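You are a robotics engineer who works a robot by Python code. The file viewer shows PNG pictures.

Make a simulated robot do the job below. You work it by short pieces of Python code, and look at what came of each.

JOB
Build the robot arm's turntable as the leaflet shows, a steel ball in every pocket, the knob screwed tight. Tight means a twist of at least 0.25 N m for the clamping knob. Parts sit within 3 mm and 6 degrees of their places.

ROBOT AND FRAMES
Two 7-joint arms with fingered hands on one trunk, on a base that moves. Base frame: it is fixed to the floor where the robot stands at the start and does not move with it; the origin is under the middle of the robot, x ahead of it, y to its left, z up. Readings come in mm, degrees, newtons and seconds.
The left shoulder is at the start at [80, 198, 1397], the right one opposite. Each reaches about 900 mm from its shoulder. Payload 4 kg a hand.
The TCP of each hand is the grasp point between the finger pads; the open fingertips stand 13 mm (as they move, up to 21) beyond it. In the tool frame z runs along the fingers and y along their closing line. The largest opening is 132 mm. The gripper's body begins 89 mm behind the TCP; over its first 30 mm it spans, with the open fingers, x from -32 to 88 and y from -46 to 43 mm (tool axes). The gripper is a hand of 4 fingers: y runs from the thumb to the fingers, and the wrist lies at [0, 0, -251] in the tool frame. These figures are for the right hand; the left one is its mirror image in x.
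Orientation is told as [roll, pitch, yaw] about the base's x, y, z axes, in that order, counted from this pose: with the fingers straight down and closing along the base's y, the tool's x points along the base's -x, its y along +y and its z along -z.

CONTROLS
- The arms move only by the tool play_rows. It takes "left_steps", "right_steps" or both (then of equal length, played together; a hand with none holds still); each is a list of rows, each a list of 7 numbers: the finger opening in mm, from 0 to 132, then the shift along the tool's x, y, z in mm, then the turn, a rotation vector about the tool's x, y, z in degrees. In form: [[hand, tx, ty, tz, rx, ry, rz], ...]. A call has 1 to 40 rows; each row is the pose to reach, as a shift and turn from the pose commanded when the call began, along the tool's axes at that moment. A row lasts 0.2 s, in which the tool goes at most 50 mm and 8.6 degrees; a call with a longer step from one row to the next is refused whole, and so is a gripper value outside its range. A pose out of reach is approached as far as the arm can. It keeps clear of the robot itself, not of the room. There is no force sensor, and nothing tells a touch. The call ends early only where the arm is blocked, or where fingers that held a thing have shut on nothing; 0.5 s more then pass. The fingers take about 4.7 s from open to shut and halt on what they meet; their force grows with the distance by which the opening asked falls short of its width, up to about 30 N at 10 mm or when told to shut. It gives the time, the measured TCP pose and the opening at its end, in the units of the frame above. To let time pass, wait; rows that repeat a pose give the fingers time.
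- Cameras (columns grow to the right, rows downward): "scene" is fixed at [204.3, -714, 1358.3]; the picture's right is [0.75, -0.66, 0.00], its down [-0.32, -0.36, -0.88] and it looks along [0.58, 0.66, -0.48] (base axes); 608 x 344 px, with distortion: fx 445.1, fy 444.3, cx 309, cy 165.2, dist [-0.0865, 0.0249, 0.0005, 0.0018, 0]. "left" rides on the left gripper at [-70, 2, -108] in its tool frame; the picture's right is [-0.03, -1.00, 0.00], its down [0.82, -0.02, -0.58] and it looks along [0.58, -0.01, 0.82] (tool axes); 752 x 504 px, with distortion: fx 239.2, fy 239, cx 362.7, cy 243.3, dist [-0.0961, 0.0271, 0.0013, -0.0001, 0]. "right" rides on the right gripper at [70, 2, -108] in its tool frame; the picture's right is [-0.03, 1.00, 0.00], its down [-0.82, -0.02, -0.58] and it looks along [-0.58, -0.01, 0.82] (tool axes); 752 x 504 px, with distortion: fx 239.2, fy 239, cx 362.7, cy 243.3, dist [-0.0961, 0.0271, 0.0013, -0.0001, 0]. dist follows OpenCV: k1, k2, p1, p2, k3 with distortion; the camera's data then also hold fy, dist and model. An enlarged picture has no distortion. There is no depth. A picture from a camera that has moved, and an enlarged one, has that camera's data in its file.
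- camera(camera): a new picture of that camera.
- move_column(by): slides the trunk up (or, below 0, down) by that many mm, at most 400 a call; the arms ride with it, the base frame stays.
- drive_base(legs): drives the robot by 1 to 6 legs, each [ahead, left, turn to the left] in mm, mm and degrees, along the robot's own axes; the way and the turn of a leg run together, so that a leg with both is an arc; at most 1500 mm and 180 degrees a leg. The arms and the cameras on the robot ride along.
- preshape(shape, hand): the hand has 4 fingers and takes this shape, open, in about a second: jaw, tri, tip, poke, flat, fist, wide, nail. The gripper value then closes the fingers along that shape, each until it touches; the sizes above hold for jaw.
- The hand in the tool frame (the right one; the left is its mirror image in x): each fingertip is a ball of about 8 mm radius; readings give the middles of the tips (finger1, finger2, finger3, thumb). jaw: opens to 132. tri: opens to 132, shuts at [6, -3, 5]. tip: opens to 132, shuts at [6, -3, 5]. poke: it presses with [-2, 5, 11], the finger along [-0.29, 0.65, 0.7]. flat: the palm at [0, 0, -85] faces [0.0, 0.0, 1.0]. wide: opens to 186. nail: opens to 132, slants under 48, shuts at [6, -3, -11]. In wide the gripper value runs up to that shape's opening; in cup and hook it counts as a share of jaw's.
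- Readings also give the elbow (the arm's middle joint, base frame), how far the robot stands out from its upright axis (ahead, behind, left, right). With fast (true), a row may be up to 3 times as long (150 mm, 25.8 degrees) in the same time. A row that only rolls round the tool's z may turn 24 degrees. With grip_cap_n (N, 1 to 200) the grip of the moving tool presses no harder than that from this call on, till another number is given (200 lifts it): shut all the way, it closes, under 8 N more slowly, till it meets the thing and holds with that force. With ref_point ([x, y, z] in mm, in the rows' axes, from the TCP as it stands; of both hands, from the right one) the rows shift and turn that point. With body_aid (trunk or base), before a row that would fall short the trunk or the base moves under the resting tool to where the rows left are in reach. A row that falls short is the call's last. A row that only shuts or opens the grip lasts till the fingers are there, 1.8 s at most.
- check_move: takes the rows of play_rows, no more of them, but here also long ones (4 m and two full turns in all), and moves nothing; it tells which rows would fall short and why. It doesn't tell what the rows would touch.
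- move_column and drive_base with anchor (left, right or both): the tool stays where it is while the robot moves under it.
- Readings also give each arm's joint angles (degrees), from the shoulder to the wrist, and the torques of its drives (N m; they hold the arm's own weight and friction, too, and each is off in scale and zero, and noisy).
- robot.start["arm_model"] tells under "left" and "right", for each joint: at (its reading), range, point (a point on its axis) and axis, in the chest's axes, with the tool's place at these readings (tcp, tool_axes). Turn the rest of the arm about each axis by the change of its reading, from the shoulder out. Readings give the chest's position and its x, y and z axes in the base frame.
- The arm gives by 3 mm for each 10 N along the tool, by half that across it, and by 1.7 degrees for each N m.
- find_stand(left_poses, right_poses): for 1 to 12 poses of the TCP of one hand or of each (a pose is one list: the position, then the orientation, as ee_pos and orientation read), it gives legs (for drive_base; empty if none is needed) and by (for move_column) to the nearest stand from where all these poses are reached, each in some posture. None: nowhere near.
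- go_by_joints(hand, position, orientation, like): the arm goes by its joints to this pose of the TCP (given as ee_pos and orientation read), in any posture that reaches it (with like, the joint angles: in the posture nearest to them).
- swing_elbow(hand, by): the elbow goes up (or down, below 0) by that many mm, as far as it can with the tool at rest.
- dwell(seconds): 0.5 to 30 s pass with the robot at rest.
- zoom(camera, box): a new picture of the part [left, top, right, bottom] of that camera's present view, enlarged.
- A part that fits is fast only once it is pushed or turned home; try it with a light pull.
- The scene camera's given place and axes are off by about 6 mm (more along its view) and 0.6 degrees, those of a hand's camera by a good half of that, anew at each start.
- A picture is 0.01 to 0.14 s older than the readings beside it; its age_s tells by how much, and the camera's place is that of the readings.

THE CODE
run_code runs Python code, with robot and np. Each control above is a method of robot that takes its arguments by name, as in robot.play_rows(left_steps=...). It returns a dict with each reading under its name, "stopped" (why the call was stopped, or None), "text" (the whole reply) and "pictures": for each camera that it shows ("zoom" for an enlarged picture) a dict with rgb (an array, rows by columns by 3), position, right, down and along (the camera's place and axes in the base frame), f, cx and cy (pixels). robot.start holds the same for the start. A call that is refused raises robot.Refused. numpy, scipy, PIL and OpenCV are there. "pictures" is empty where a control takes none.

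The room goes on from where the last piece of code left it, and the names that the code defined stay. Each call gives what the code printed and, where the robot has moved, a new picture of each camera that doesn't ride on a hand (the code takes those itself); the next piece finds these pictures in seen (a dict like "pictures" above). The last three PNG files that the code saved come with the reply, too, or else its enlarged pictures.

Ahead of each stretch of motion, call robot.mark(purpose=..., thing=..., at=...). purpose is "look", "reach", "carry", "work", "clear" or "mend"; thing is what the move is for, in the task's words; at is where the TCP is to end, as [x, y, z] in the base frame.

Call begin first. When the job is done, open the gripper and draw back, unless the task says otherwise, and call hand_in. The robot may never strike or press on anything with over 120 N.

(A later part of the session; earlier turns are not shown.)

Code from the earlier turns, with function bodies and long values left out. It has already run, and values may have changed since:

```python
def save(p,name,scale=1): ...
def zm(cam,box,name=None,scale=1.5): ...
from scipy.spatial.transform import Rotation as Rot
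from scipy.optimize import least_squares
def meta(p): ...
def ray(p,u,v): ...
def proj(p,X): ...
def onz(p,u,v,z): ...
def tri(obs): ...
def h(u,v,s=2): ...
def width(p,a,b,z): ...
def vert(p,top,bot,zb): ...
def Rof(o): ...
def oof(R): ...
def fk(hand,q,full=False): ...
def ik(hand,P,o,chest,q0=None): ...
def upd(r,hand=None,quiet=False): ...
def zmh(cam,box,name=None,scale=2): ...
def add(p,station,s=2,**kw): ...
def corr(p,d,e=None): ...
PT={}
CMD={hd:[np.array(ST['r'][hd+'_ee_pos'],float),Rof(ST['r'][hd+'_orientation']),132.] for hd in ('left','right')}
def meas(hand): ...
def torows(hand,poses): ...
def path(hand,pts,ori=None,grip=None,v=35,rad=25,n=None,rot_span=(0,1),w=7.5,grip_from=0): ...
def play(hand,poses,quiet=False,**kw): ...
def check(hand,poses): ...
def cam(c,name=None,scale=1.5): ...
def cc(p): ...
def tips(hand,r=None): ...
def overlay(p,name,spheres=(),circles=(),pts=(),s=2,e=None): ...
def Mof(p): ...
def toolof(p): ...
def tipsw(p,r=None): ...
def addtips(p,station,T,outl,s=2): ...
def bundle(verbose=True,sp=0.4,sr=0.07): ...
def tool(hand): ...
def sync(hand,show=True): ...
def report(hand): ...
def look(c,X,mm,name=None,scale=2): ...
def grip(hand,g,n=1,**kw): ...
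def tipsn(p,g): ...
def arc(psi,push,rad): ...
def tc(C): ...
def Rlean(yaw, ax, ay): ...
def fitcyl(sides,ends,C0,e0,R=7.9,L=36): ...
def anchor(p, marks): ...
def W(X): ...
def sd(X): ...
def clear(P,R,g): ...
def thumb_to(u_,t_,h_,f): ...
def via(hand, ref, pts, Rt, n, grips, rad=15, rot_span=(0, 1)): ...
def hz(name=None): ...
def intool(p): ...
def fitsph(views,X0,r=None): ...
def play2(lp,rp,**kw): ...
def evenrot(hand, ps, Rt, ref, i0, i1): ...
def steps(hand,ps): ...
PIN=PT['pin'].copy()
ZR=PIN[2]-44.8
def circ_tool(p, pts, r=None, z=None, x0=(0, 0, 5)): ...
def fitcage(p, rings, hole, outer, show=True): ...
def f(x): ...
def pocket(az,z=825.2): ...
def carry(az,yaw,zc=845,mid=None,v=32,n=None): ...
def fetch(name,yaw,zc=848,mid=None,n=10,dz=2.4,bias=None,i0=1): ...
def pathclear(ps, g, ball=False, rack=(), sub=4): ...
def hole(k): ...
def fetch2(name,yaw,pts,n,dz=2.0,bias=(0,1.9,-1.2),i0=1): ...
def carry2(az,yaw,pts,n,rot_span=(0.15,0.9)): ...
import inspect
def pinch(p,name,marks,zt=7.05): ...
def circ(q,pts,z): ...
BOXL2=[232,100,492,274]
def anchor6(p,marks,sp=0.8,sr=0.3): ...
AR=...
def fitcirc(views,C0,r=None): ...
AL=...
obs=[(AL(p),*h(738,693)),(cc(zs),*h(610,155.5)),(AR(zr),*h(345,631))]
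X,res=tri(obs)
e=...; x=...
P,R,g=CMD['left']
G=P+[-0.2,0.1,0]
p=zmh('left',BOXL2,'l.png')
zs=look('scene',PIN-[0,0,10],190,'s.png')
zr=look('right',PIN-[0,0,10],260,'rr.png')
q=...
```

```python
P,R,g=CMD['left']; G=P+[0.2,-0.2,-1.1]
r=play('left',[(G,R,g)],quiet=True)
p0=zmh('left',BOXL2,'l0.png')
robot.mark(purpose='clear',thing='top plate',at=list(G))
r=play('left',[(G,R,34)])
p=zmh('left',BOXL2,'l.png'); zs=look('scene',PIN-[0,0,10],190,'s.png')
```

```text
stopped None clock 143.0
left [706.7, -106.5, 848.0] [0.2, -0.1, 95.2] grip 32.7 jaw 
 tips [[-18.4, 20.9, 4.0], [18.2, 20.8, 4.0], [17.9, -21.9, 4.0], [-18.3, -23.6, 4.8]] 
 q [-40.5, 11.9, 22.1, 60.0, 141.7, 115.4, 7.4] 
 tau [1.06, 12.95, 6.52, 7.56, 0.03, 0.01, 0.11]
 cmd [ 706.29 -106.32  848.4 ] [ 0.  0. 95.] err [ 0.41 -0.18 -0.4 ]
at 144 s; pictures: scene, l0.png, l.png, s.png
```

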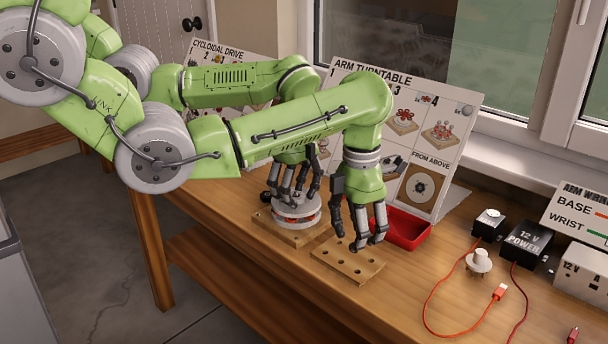

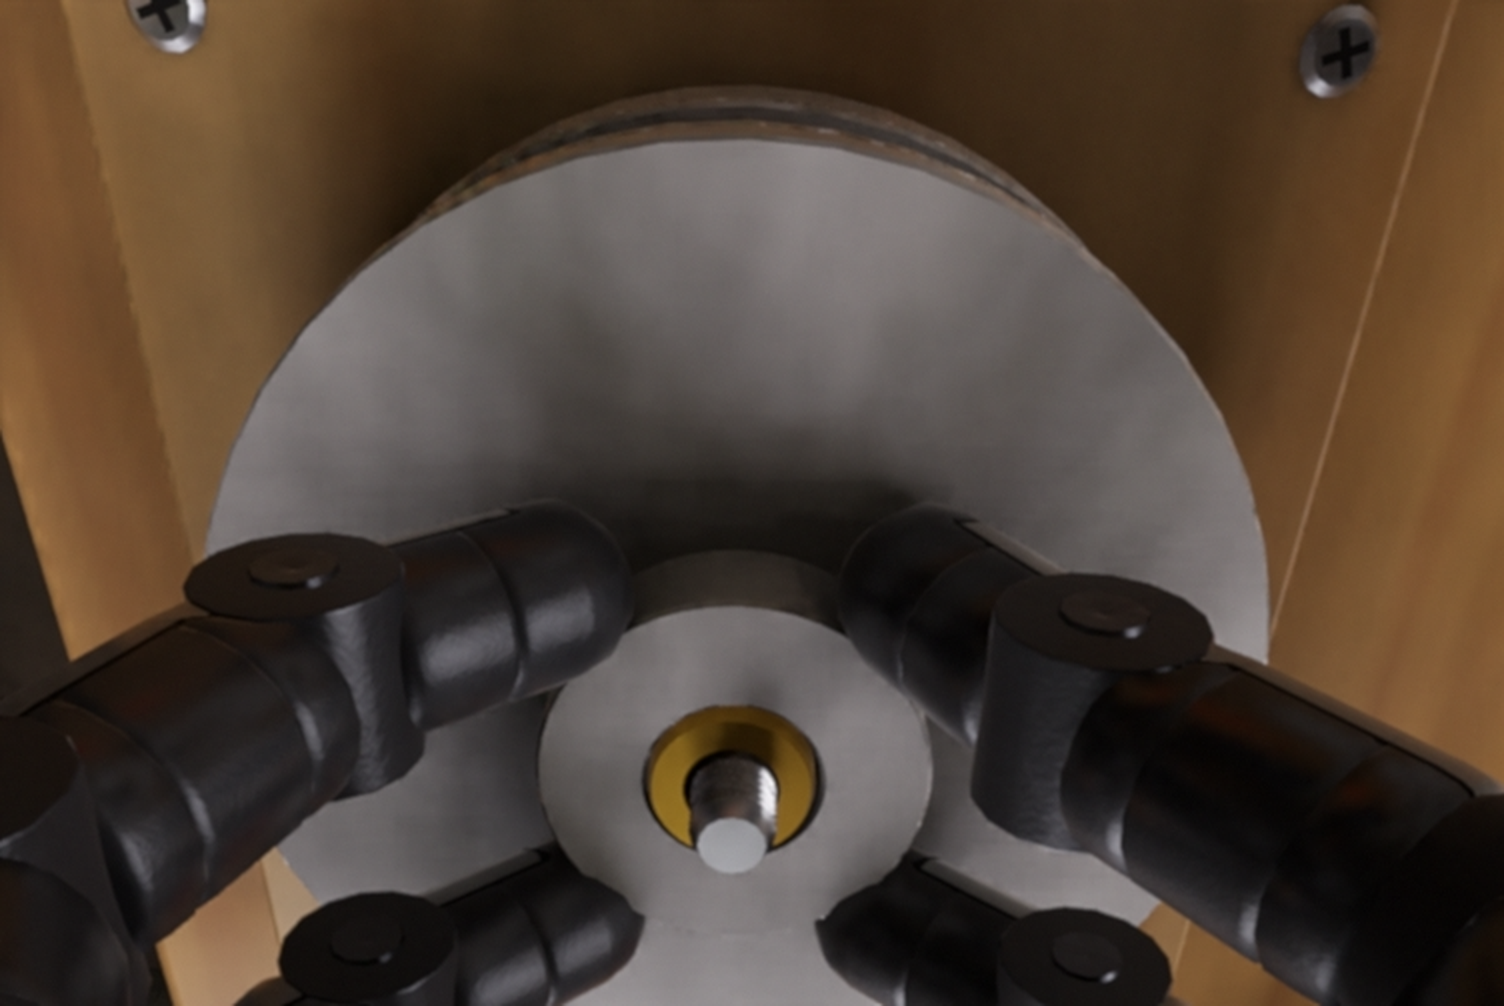

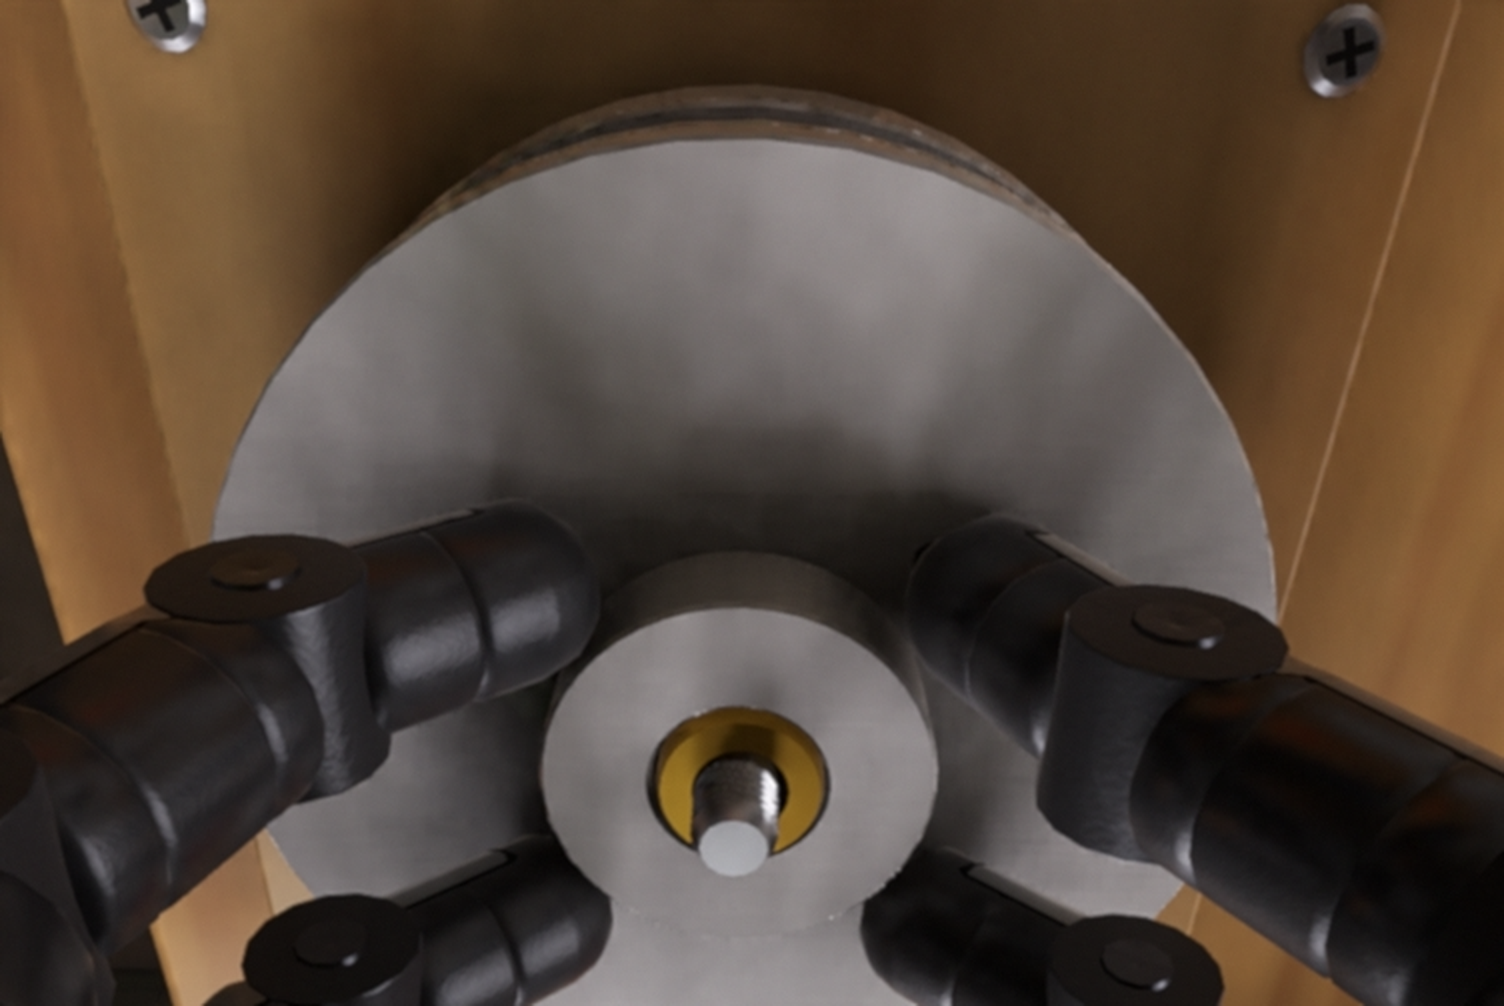

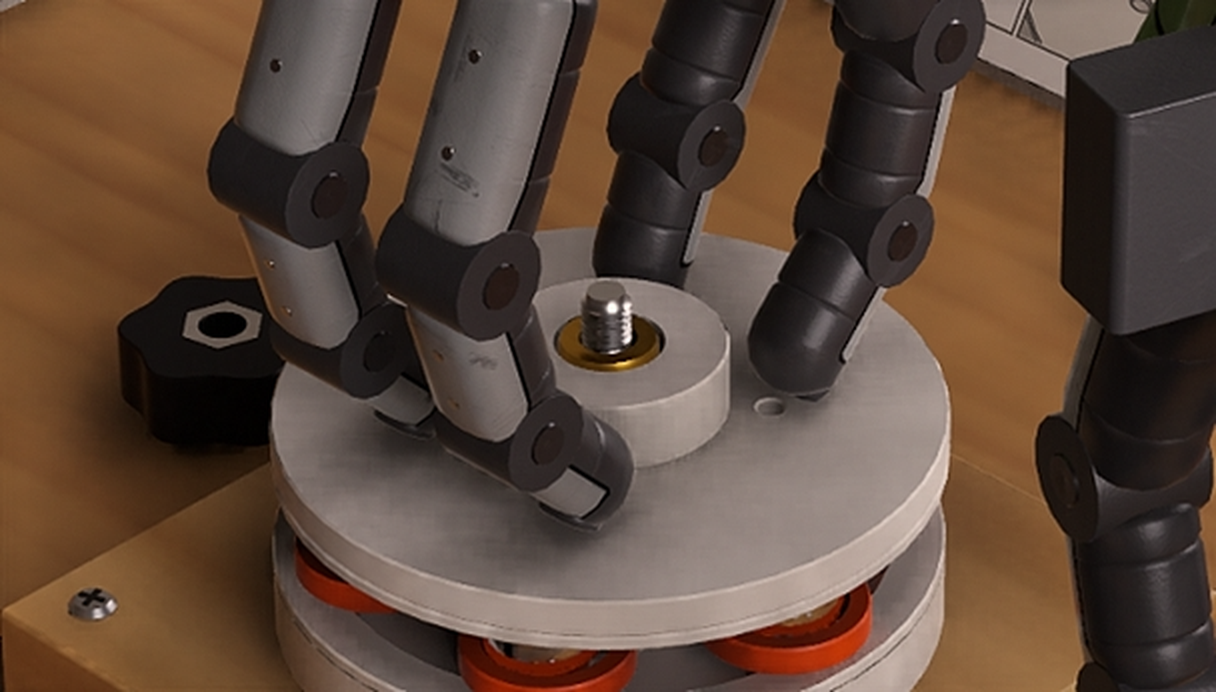

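```python
P,R,g=CMD['left']; G=np.r_[PT['knob'][:2]+[0.9,-1.0],797.4]
ps=path('left',[np.r_[P[:2],880],np.r_[G[:2],880],G],ori=[0,0,106.8],n=16,rad=24,rot_span=(0.2,0.75))
print(steps('left',ps)); print([tuple(p[0].round(0).astype(int).tolist()) for p in ps])
def clearL(ps,g,sub=4):
    P0,R0_,_=CMD['left']; m={}; w=g/2+8
    for i,(P1,R1_,_) in enumerate(ps):
        rv=Rot.from_matrix(R0_.T@R1_).as_rotvec()
        for u in np.arange(1,sub+1)/sub:
            P=P0+(P1-P0)*u+[-0.9,1.0,1.6]; R=R0_@Rot.from_rotvec(rv*u).as_matrix()
            for t,r in [([sx,sy*(w+a),b],r) for sx in (18,-18) for sy in (1,-1) for a,b,r in [(0,5,8),(6,-4,8),(12.6,-13,12),(19,-25,9),(25,-37,13)]]:
                X=P+R@np.array(t); rr=np.linalg.norm((X-PIN)[:2])
                for nm,rad,top in (('pin',4,PIN[2]),('hub',18.8,848.4),('plate',53.8,836.4)):
                    d=np.hypot(max(rr-rad,0),max(X[2]-top,0))-r
                    if i>0 and d<m.get(nm,(1e9,))[0]: m[nm]=(round(float(d),1),i)
                d=sd(X)-r
                if d<m.get('base',(1e9,))[0]: m['base']=(round(float(d),1),i)
        P0,R0_=P1,R1_
    print(m); return min(v[0] for v in m.values())
c=clearL(ps,34); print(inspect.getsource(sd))
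assert c>3
robot.mark(purpose='reach',thing='clamping knob',at=list(G))
r=play('left',ps)
p=zmh('left',[182,70,542,311],'l.png'); zs=look('scene',[708,-50,820],190,'s.png'); pk=zmh('left',[290,175,430,269],'k.png')
```

```text
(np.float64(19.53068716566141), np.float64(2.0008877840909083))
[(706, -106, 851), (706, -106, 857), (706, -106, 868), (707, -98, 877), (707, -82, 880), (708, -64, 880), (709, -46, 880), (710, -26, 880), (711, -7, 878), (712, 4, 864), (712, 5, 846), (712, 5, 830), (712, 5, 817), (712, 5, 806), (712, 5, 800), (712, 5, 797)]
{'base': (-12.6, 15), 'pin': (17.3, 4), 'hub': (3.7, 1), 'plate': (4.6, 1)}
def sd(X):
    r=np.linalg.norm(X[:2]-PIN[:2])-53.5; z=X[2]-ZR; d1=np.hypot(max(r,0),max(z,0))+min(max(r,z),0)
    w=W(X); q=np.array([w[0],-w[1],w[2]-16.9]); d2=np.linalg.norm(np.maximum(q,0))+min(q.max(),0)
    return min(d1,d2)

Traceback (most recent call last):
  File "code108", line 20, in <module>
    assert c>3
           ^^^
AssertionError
at 144 s; pictures: none, as the robot has not moved
```

```python
def sd(X):
    r=np.linalg.norm(X[:2]-PIN[:2])-53.5; z=X[2]-ZR; d1=np.hypot(max(r,0),max(z,0))+min(max(r,z),0)
    a=np.radians(5.1); v=X[:2]-PIN[:2]; q=np.array([abs(v@[np.cos(a),np.sin(a)])-69.4,abs(v@[-np.sin(a),np.cos(a)])-69.4,X[2]-798.6]); d2=np.linalg.norm(np.maximum(q,0))+min(q.max(),0)
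    return min(d1,d2)
ps=[(P_,R_,34 if i<4 else 30) for i,(P_,R_,_) in enumerate(ps)]
c=clearL(ps,34)
assert c>3
robot.mark(purpose='reach',thing='clamping knob',at=list(G))
r=play('left',ps)
p=zmh('left',[182,70,542,311],'l.png'); zs=look('scene',[708,-50,820],190,'s.png'); pk=zmh('left',[290,175,430,269],'k.png')
```

```text
{'base': (8.9, 15), 'pin': (17.3, 4), 'hub': (3.7, 1), 'plate': (4.6, 1)}
stopped None clock 147.4
left [712.3, 5.1, 797.4] [0.1, -0.1, 106.9] grip 29.8 jaw 
 tips [[-18.0, 22.6, 5.8], [18.4, 23.5, 5.4], [17.1, -23.0, 5.1], [-18.3, -23.6, 4.8]] 
 q [-28.0, 1.7, 20.6, 67.0, 145.1, 108.7, 10.1] 
 tau [0.77, 10.15, 6.0, 7.53, -0.1, -0.05, 0.02]
 cmd [711.75   5.05 797.4 ] [  0.    0.  106.8] err [0.55 0.05 0.  ]
at 147 s; pictures: scene, l.png, s.png, k.png
```

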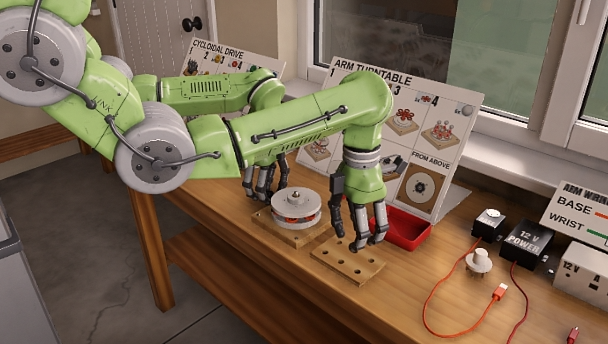

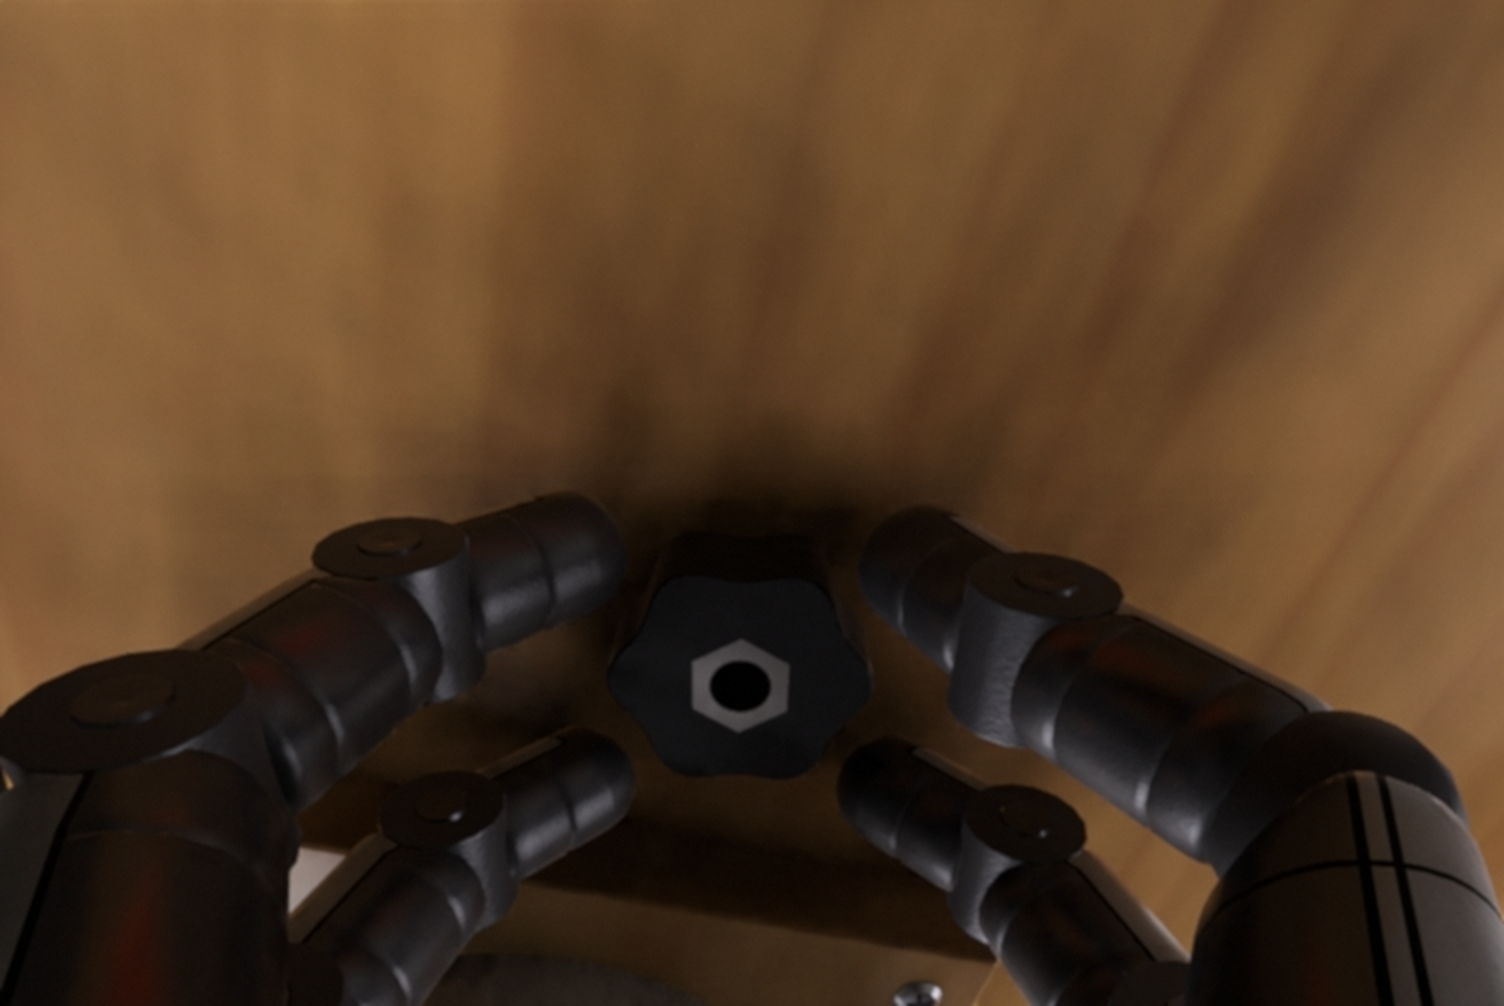

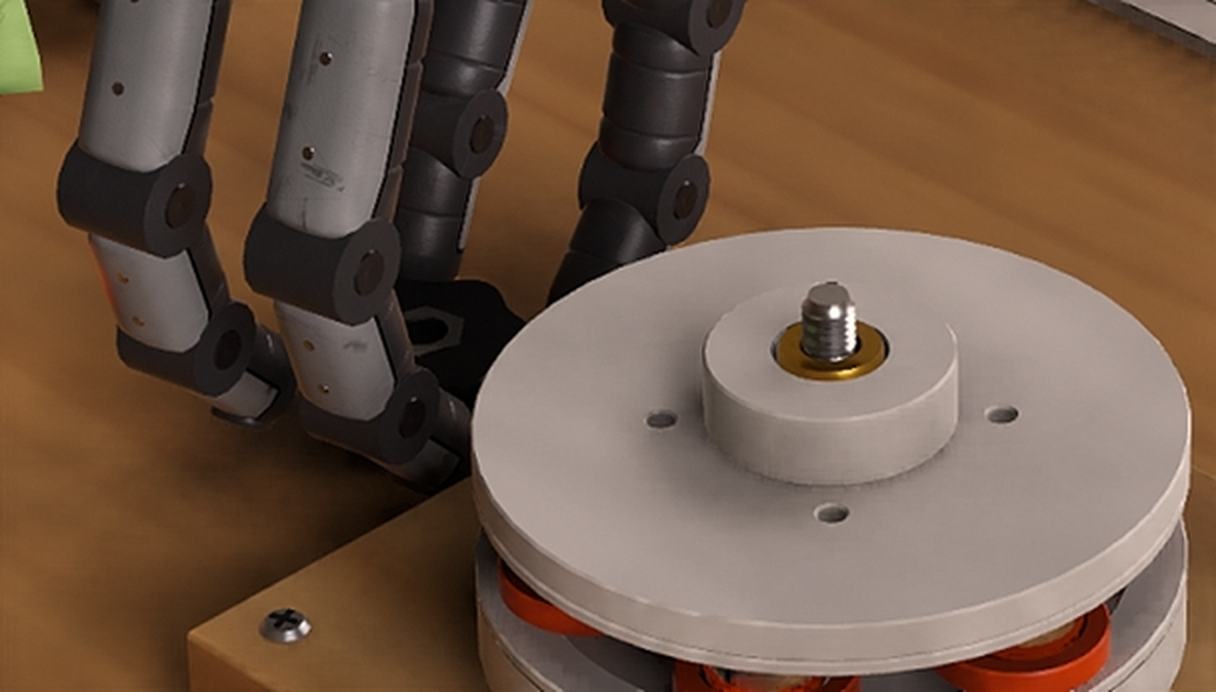

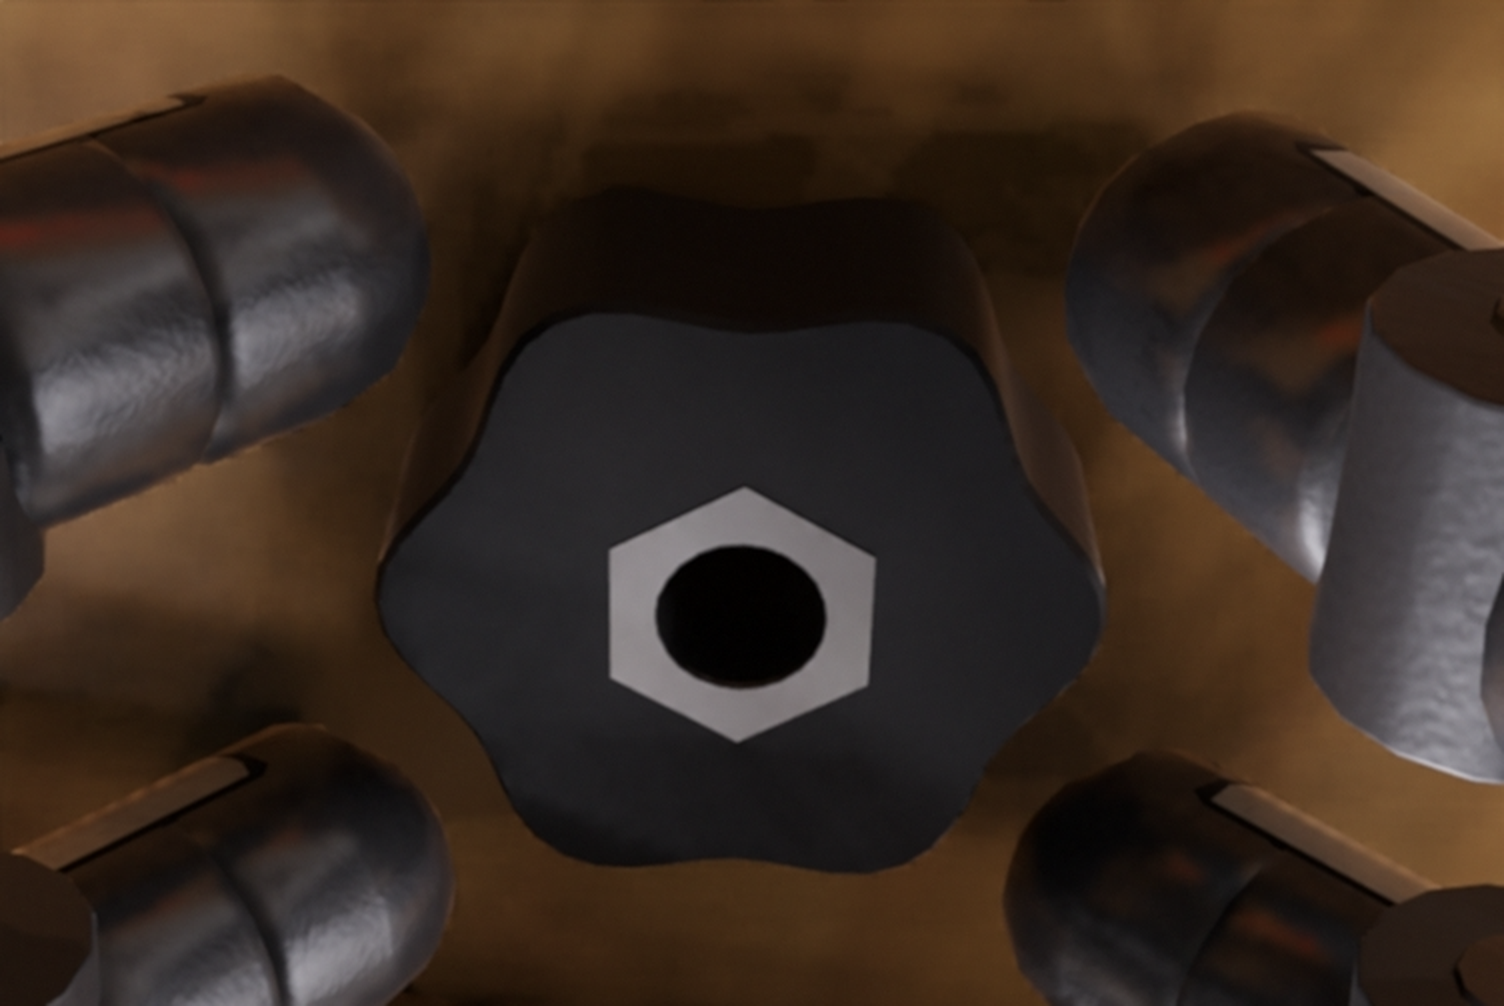

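```python
BOXK=[290,175,430,269]
def hexfit(pk,pts,R_=7.506):
    q=intool(pk); U=np.array([h(*uv) for uv in pts])
    def f(x):
        M=Rot.from_rotvec(np.radians([x[4],x[5],0])).as_matrix(); a=np.radians(x[3]+60*np.arange(6))
        X=x[:3]+(M@np.c_[R_*np.cos(a),R_*np.sin(a),0*a].T).T
        return np.r_[(proj(q,X)-U).ravel(),x[4:]/4]
    best=min((least_squares(f,[0,0,3,a0,0,0]) for a0 in (0,90,180,270)),key=lambda s:s.cost)
    return best.x,np.abs(best.fun).max()
HX=[(745,486),(876,558),(868,685),(738,743),(610,677),(609,549)]
print(hexfit(pk,HX))
P,R=toolof(p); print(P)
qi=intool(pk)
for z in (2.5,3,3.5,4): print(z,onz(qi,*h(741,618),z))
qa,dx=anchor(p,[('knob',(740,686)),('s_fl',(918,997)),('c_fl',(998,963))]); print(P+dx,R.T@(PT['knob']-P-dx))
zs=look('scene',PT['knob'],90)
T=tipsn(p,30)+dx; print(T)
zs['rgb']=(255*(zs['rgb']/255.)**0.6).astype(np.uint8)
overlay(zs,'s.png',spheres=[(t,8) for t in T],circles=[(PT['knob'],4.2)])
```

```text
(array([  -1.63,   -0.2 ,    1.08, -179.79,    0.41,    0.31]), np.float64(0.34222157048719737))
[712.43   7.21 797.78]
2.5 [-0.75 -0.2   2.5 ]
3 [-0.43 -0.2   3.  ]
3.5 [-0.11 -0.2   3.5 ]
4 [ 0.21 -0.2   4.  ]
anchor shift [-1.48 -1.56  1.  ]
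[710.95   5.65 798.79] [-0.4  -0.03  3.39]
[[683.69  16.19 793.92]
 [694.17 -18.25 793.75]
 [738.18  -4.86 793.66]
 [727.7   29.58 793.82]]
at 147 s; pictures: s.png
```

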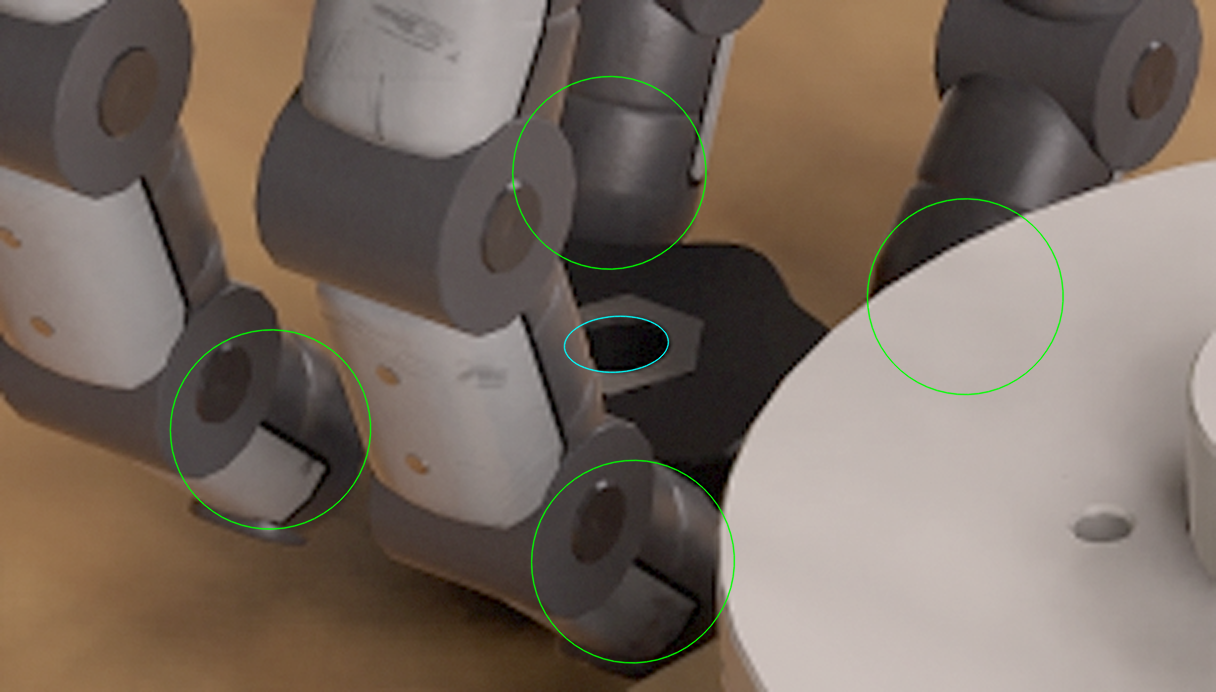

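```python
P,R,g=CMD['left']; G=P+R@np.array([-0.3,-0.15,2.2])
robot.mark(purpose='reach',thing='clamping knob',at=list(G))
r=play('left',[(G,R,g),(G,R,12)],grip_cap_n=4.5)
pk=zmh('left',BOXK,'k0.png')
if 13.5<r['left_grip_width']<22:
    robot.mark(purpose='carry',thing='clamping knob',at=list(G+[0,0,8.0]))
    r=play('left',[(G+[0,0,d],R,12) for d in (0.8,3.5,8.0)])
    pk=zmh('left',BOXK,'k.png')
```

```text
stopped None clock 148.5
left [712.5, 6.3, 797.0] [0.1, -0.1, 106.9] grip 17.8 jaw 
 tips [[-17.4, 14.1, 4.4], [17.5, 14.8, 5.4], [18.0, -16.6, 3.7], [-18.0, -15.7, 5.9]] 
 q [-27.9, 1.9, 20.3, 66.7, 145.4, 108.1, 10.3] 
 tau [0.91, 9.97, 6.18, 8.39, -0.07, 0.0, 0.06]
 cmd [711.81   5.38 795.2 ] [  0.    0.  106.8] err [0.69 0.92 1.8 ]
stopped None clock 149.6
left [712.0, 5.7, 804.0] [0.1, -0.1, 107.0] grip 16.1 jaw 
 tips [[-17.4, 14.1, 4.4], [17.5, 14.8, 5.4], [17.9, -15.9, 5.5], [-18.0, -15.7, 5.9]] 
 q [-28.0, 1.1, 21.6, 67.9, 144.3, 110.2, 9.3] 
 tau [0.34, 9.6, 6.3, 8.11, -0.19, 0.09, 0.0]
 cmd [711.81   5.38 803.2 ] [  0.    0.  106.8] err [0.19 0.32 0.8 ]
at 150 s; pictures: scene, k0.png, k.png
```

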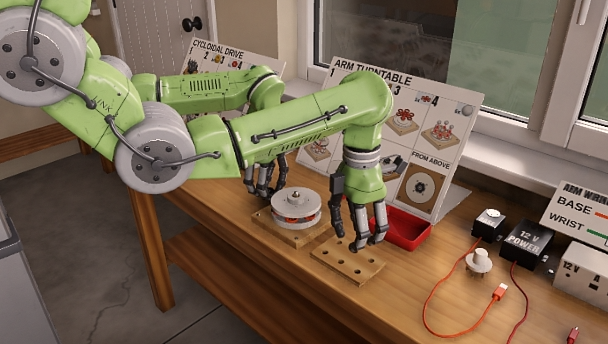

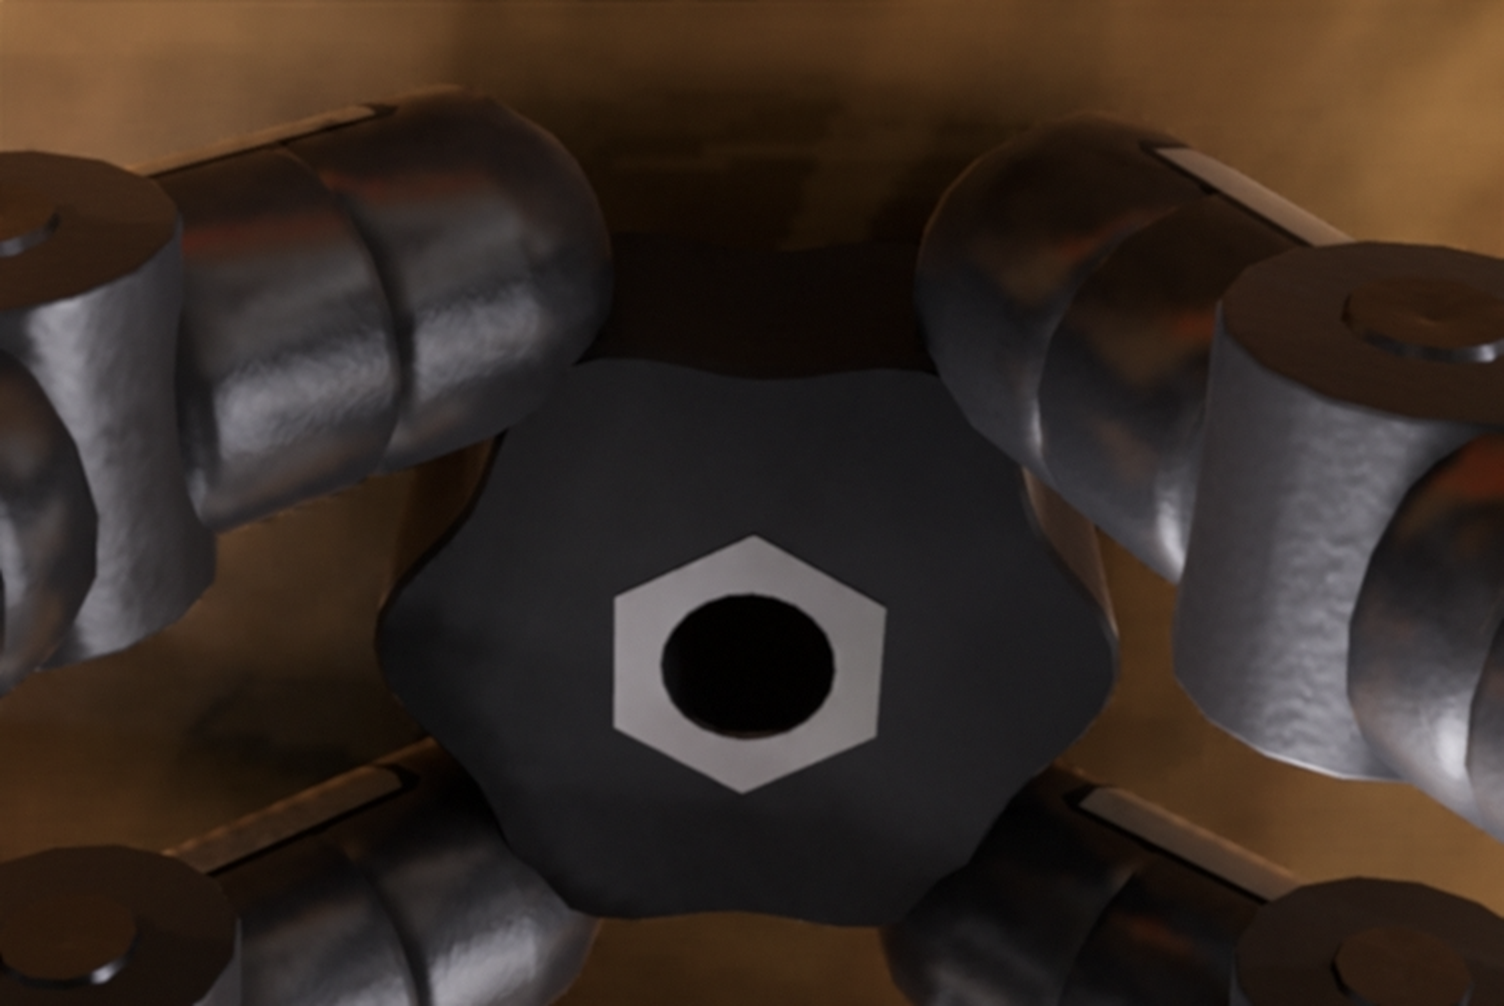

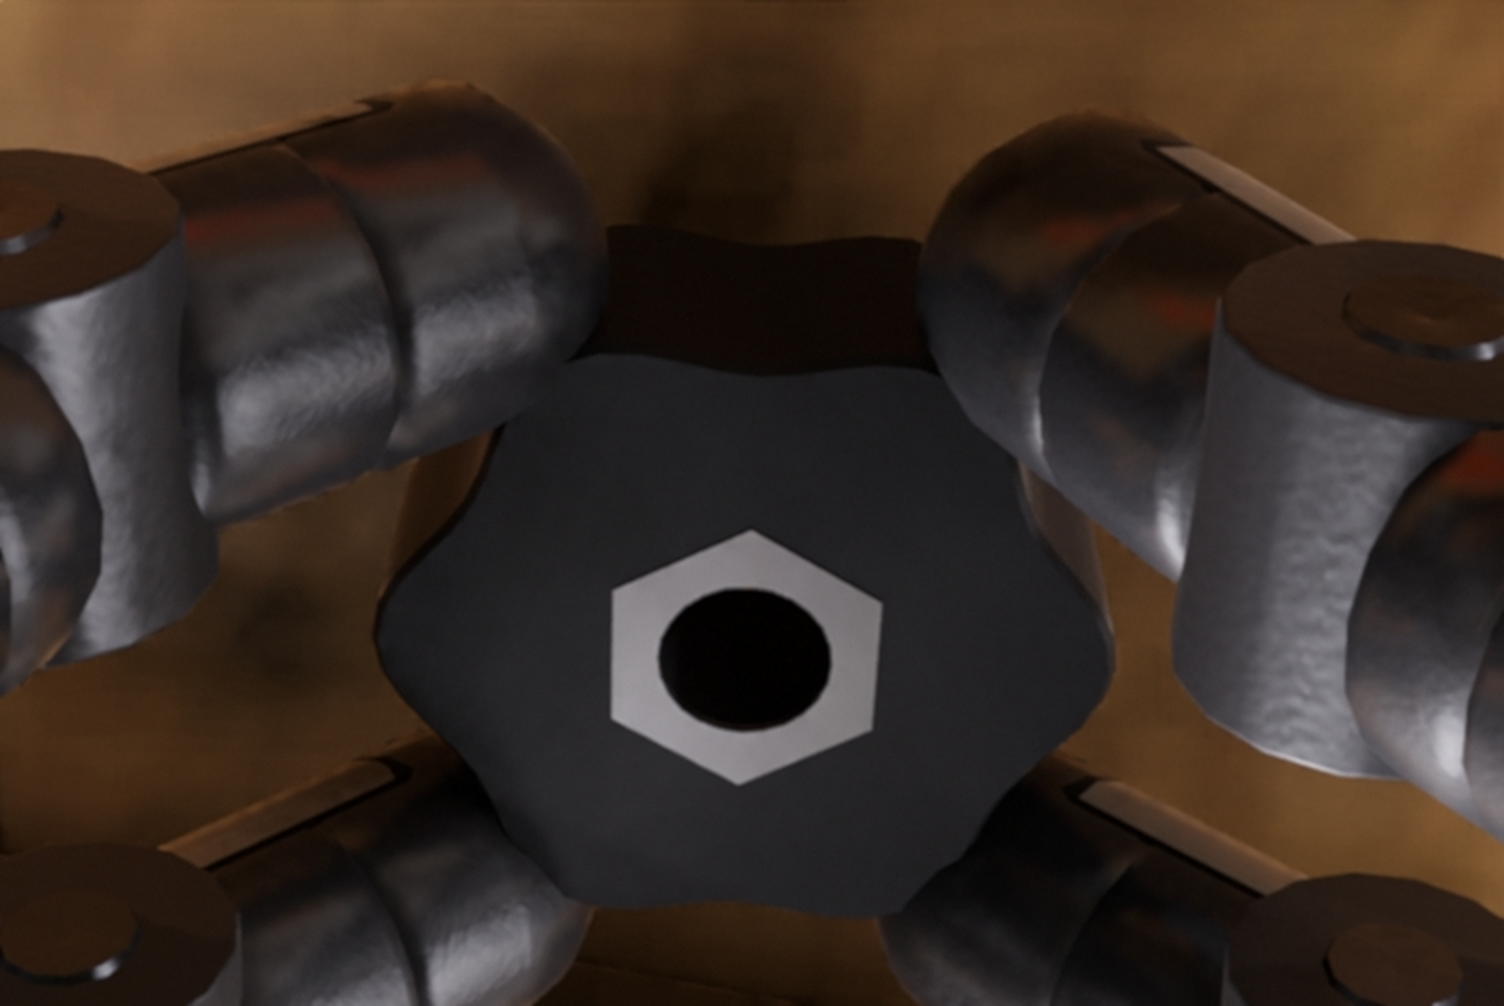

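```python
KN=np.array([0.1,-0.45,15.1]); Rt=Rof([0,0,245])
P,R,g=CMD['left']; G=PIN+[0,0,3.5]+[0.65,-0.8,-1.6]-Rt@KN
n=23
ps=path('left',[np.r_[P[:2],882],np.r_[G[:2],884],G],n=n,rad=30)
# ease less at the start so that the lift takes fewer rows
from scipy.interpolate import interp1d
D=np.array([P]+[q_[0] for q_ in path('left',[np.r_[P[:2],882],np.r_[G[:2],884],G],n=400,rad=30)]); s=np.r_[0,np.cumsum(np.linalg.norm(np.diff(D,axis=0),axis=1))]
w=np.r_[5,11,14,14,12,10,np.linspace(9,7.5,13),6,4.5,3,1.5]; cu=np.cumsum(w)/w.sum()*s[-1]
ps=[(np.array([np.interp(u,s,D[:,j]) for j in range(3)]),R,g) for u in cu]
ps=evenrot('left',ps,Rt,[0,0,0],4,21)
print(steps('left',ps)); print([tuple(p[0].round(0).astype(int).tolist())+(round(oof(p[1])[2]),) for p in ps]); check('left',ps)
print(clearL(ps,16))
m=[]
for P_,R_,_ in ps:
    X_=P_+R_@KN+[0,0,1.6]; rr=np.linalg.norm((X_-PIN)[:2])-18.5
    m.append(min(np.hypot(max(rr-rad,0),max(X_[2]-top,0)) for rad,top in ((4,PIN[2]),(18.8,848.9),(53.8,836.4))))
print(np.round(m,1))
```

```text
(np.float64(13.800124674160768), np.float64(8.129411764705921))
[(712, 5, 808, 107), (712, 5, 819, 107), (712, 5, 833, 107), (712, 5, 847, 107), (712, 5, 858, 111), (712, 2, 868, 119), (711, -3, 875, 127), (711, -10, 880, 135), (711, -18, 882, 143), (710, -27, 883, 152), (710, -35, 883, 160), (709, -43, 883, 168), (709, -51, 883, 176), (709, -59, 883, -176), (708, -67, 883, -168), (708, -75, 883, -160), (707, -83, 884, -152), (707, -90, 883, -143), (707, -98, 883, -135), (706, -103, 882, -127), (706, -107, 879, -119), (706, -107, 877, -115), (706, -107, 875, -115)]
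every row is in reach
left fingertips at the last pose, as now bent (base frame): [[712.0, -128.0, 871.0], [728.0, -96.0, 871.0], [700.0, -83.0, 871.0], [685.0, -115.0, 871.0]]
{'base': (12.9, 0), 'pin': (14.1, 17), 'hub': (15.8, 22), 'plate': (22.3, 2)}
12.9
[39.  39.  39.  39.  39.5 40.3 40.  38.3 35.7 33.5 32.8 32.8 27.  22.8 20.2 14.7 12.  11.9 11.4 10.4  7.9  5.   3.5]
at 150 s; pictures: scene
```

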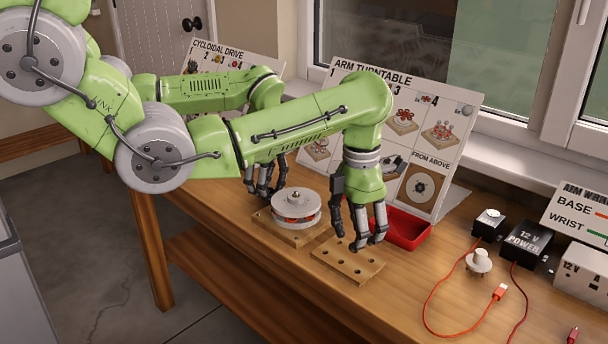

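```python
ZS_pin=look('scene',PIN+[0,0,8],90); ZR_pin=look('right',PIN+[0,0,8],130)
robot.mark(purpose='carry',thing='clamping knob',at=list(G))
r=play('left',ps)
BOXW=[182,70,542,311]
p=zmh('left',BOXW,'l.png'); zs=look('scene',PIN+[0,0,8],90,'s.png'); zr=look('right',PIN+[0,0,8],130,'rr.png')
```

```text
stopped None clock 154.4
left [706.4, -106.0, 874.9] [-0.2, 0.1, -114.8] grip 16.8 jaw 
 tips [[-17.4, 14.1, 4.4], [17.5, 14.8, 5.4], [17.9, -15.9, 5.5], [-18.0, -15.7, 5.9]] 
 q [-40.6, 16.6, 11.8, 72.1, 135.7, 125.4, 151.8] 
 tau [0.81, 13.51, 6.98, 7.73, -0.01, 0.01, 0.04]
 cmd [ 706.25 -106.71  875.06] [   0.    0. -115.] err [ 0.15  0.71 -0.16]
at 154 s; pictures: scene, l.png, s.png, rr.png
```

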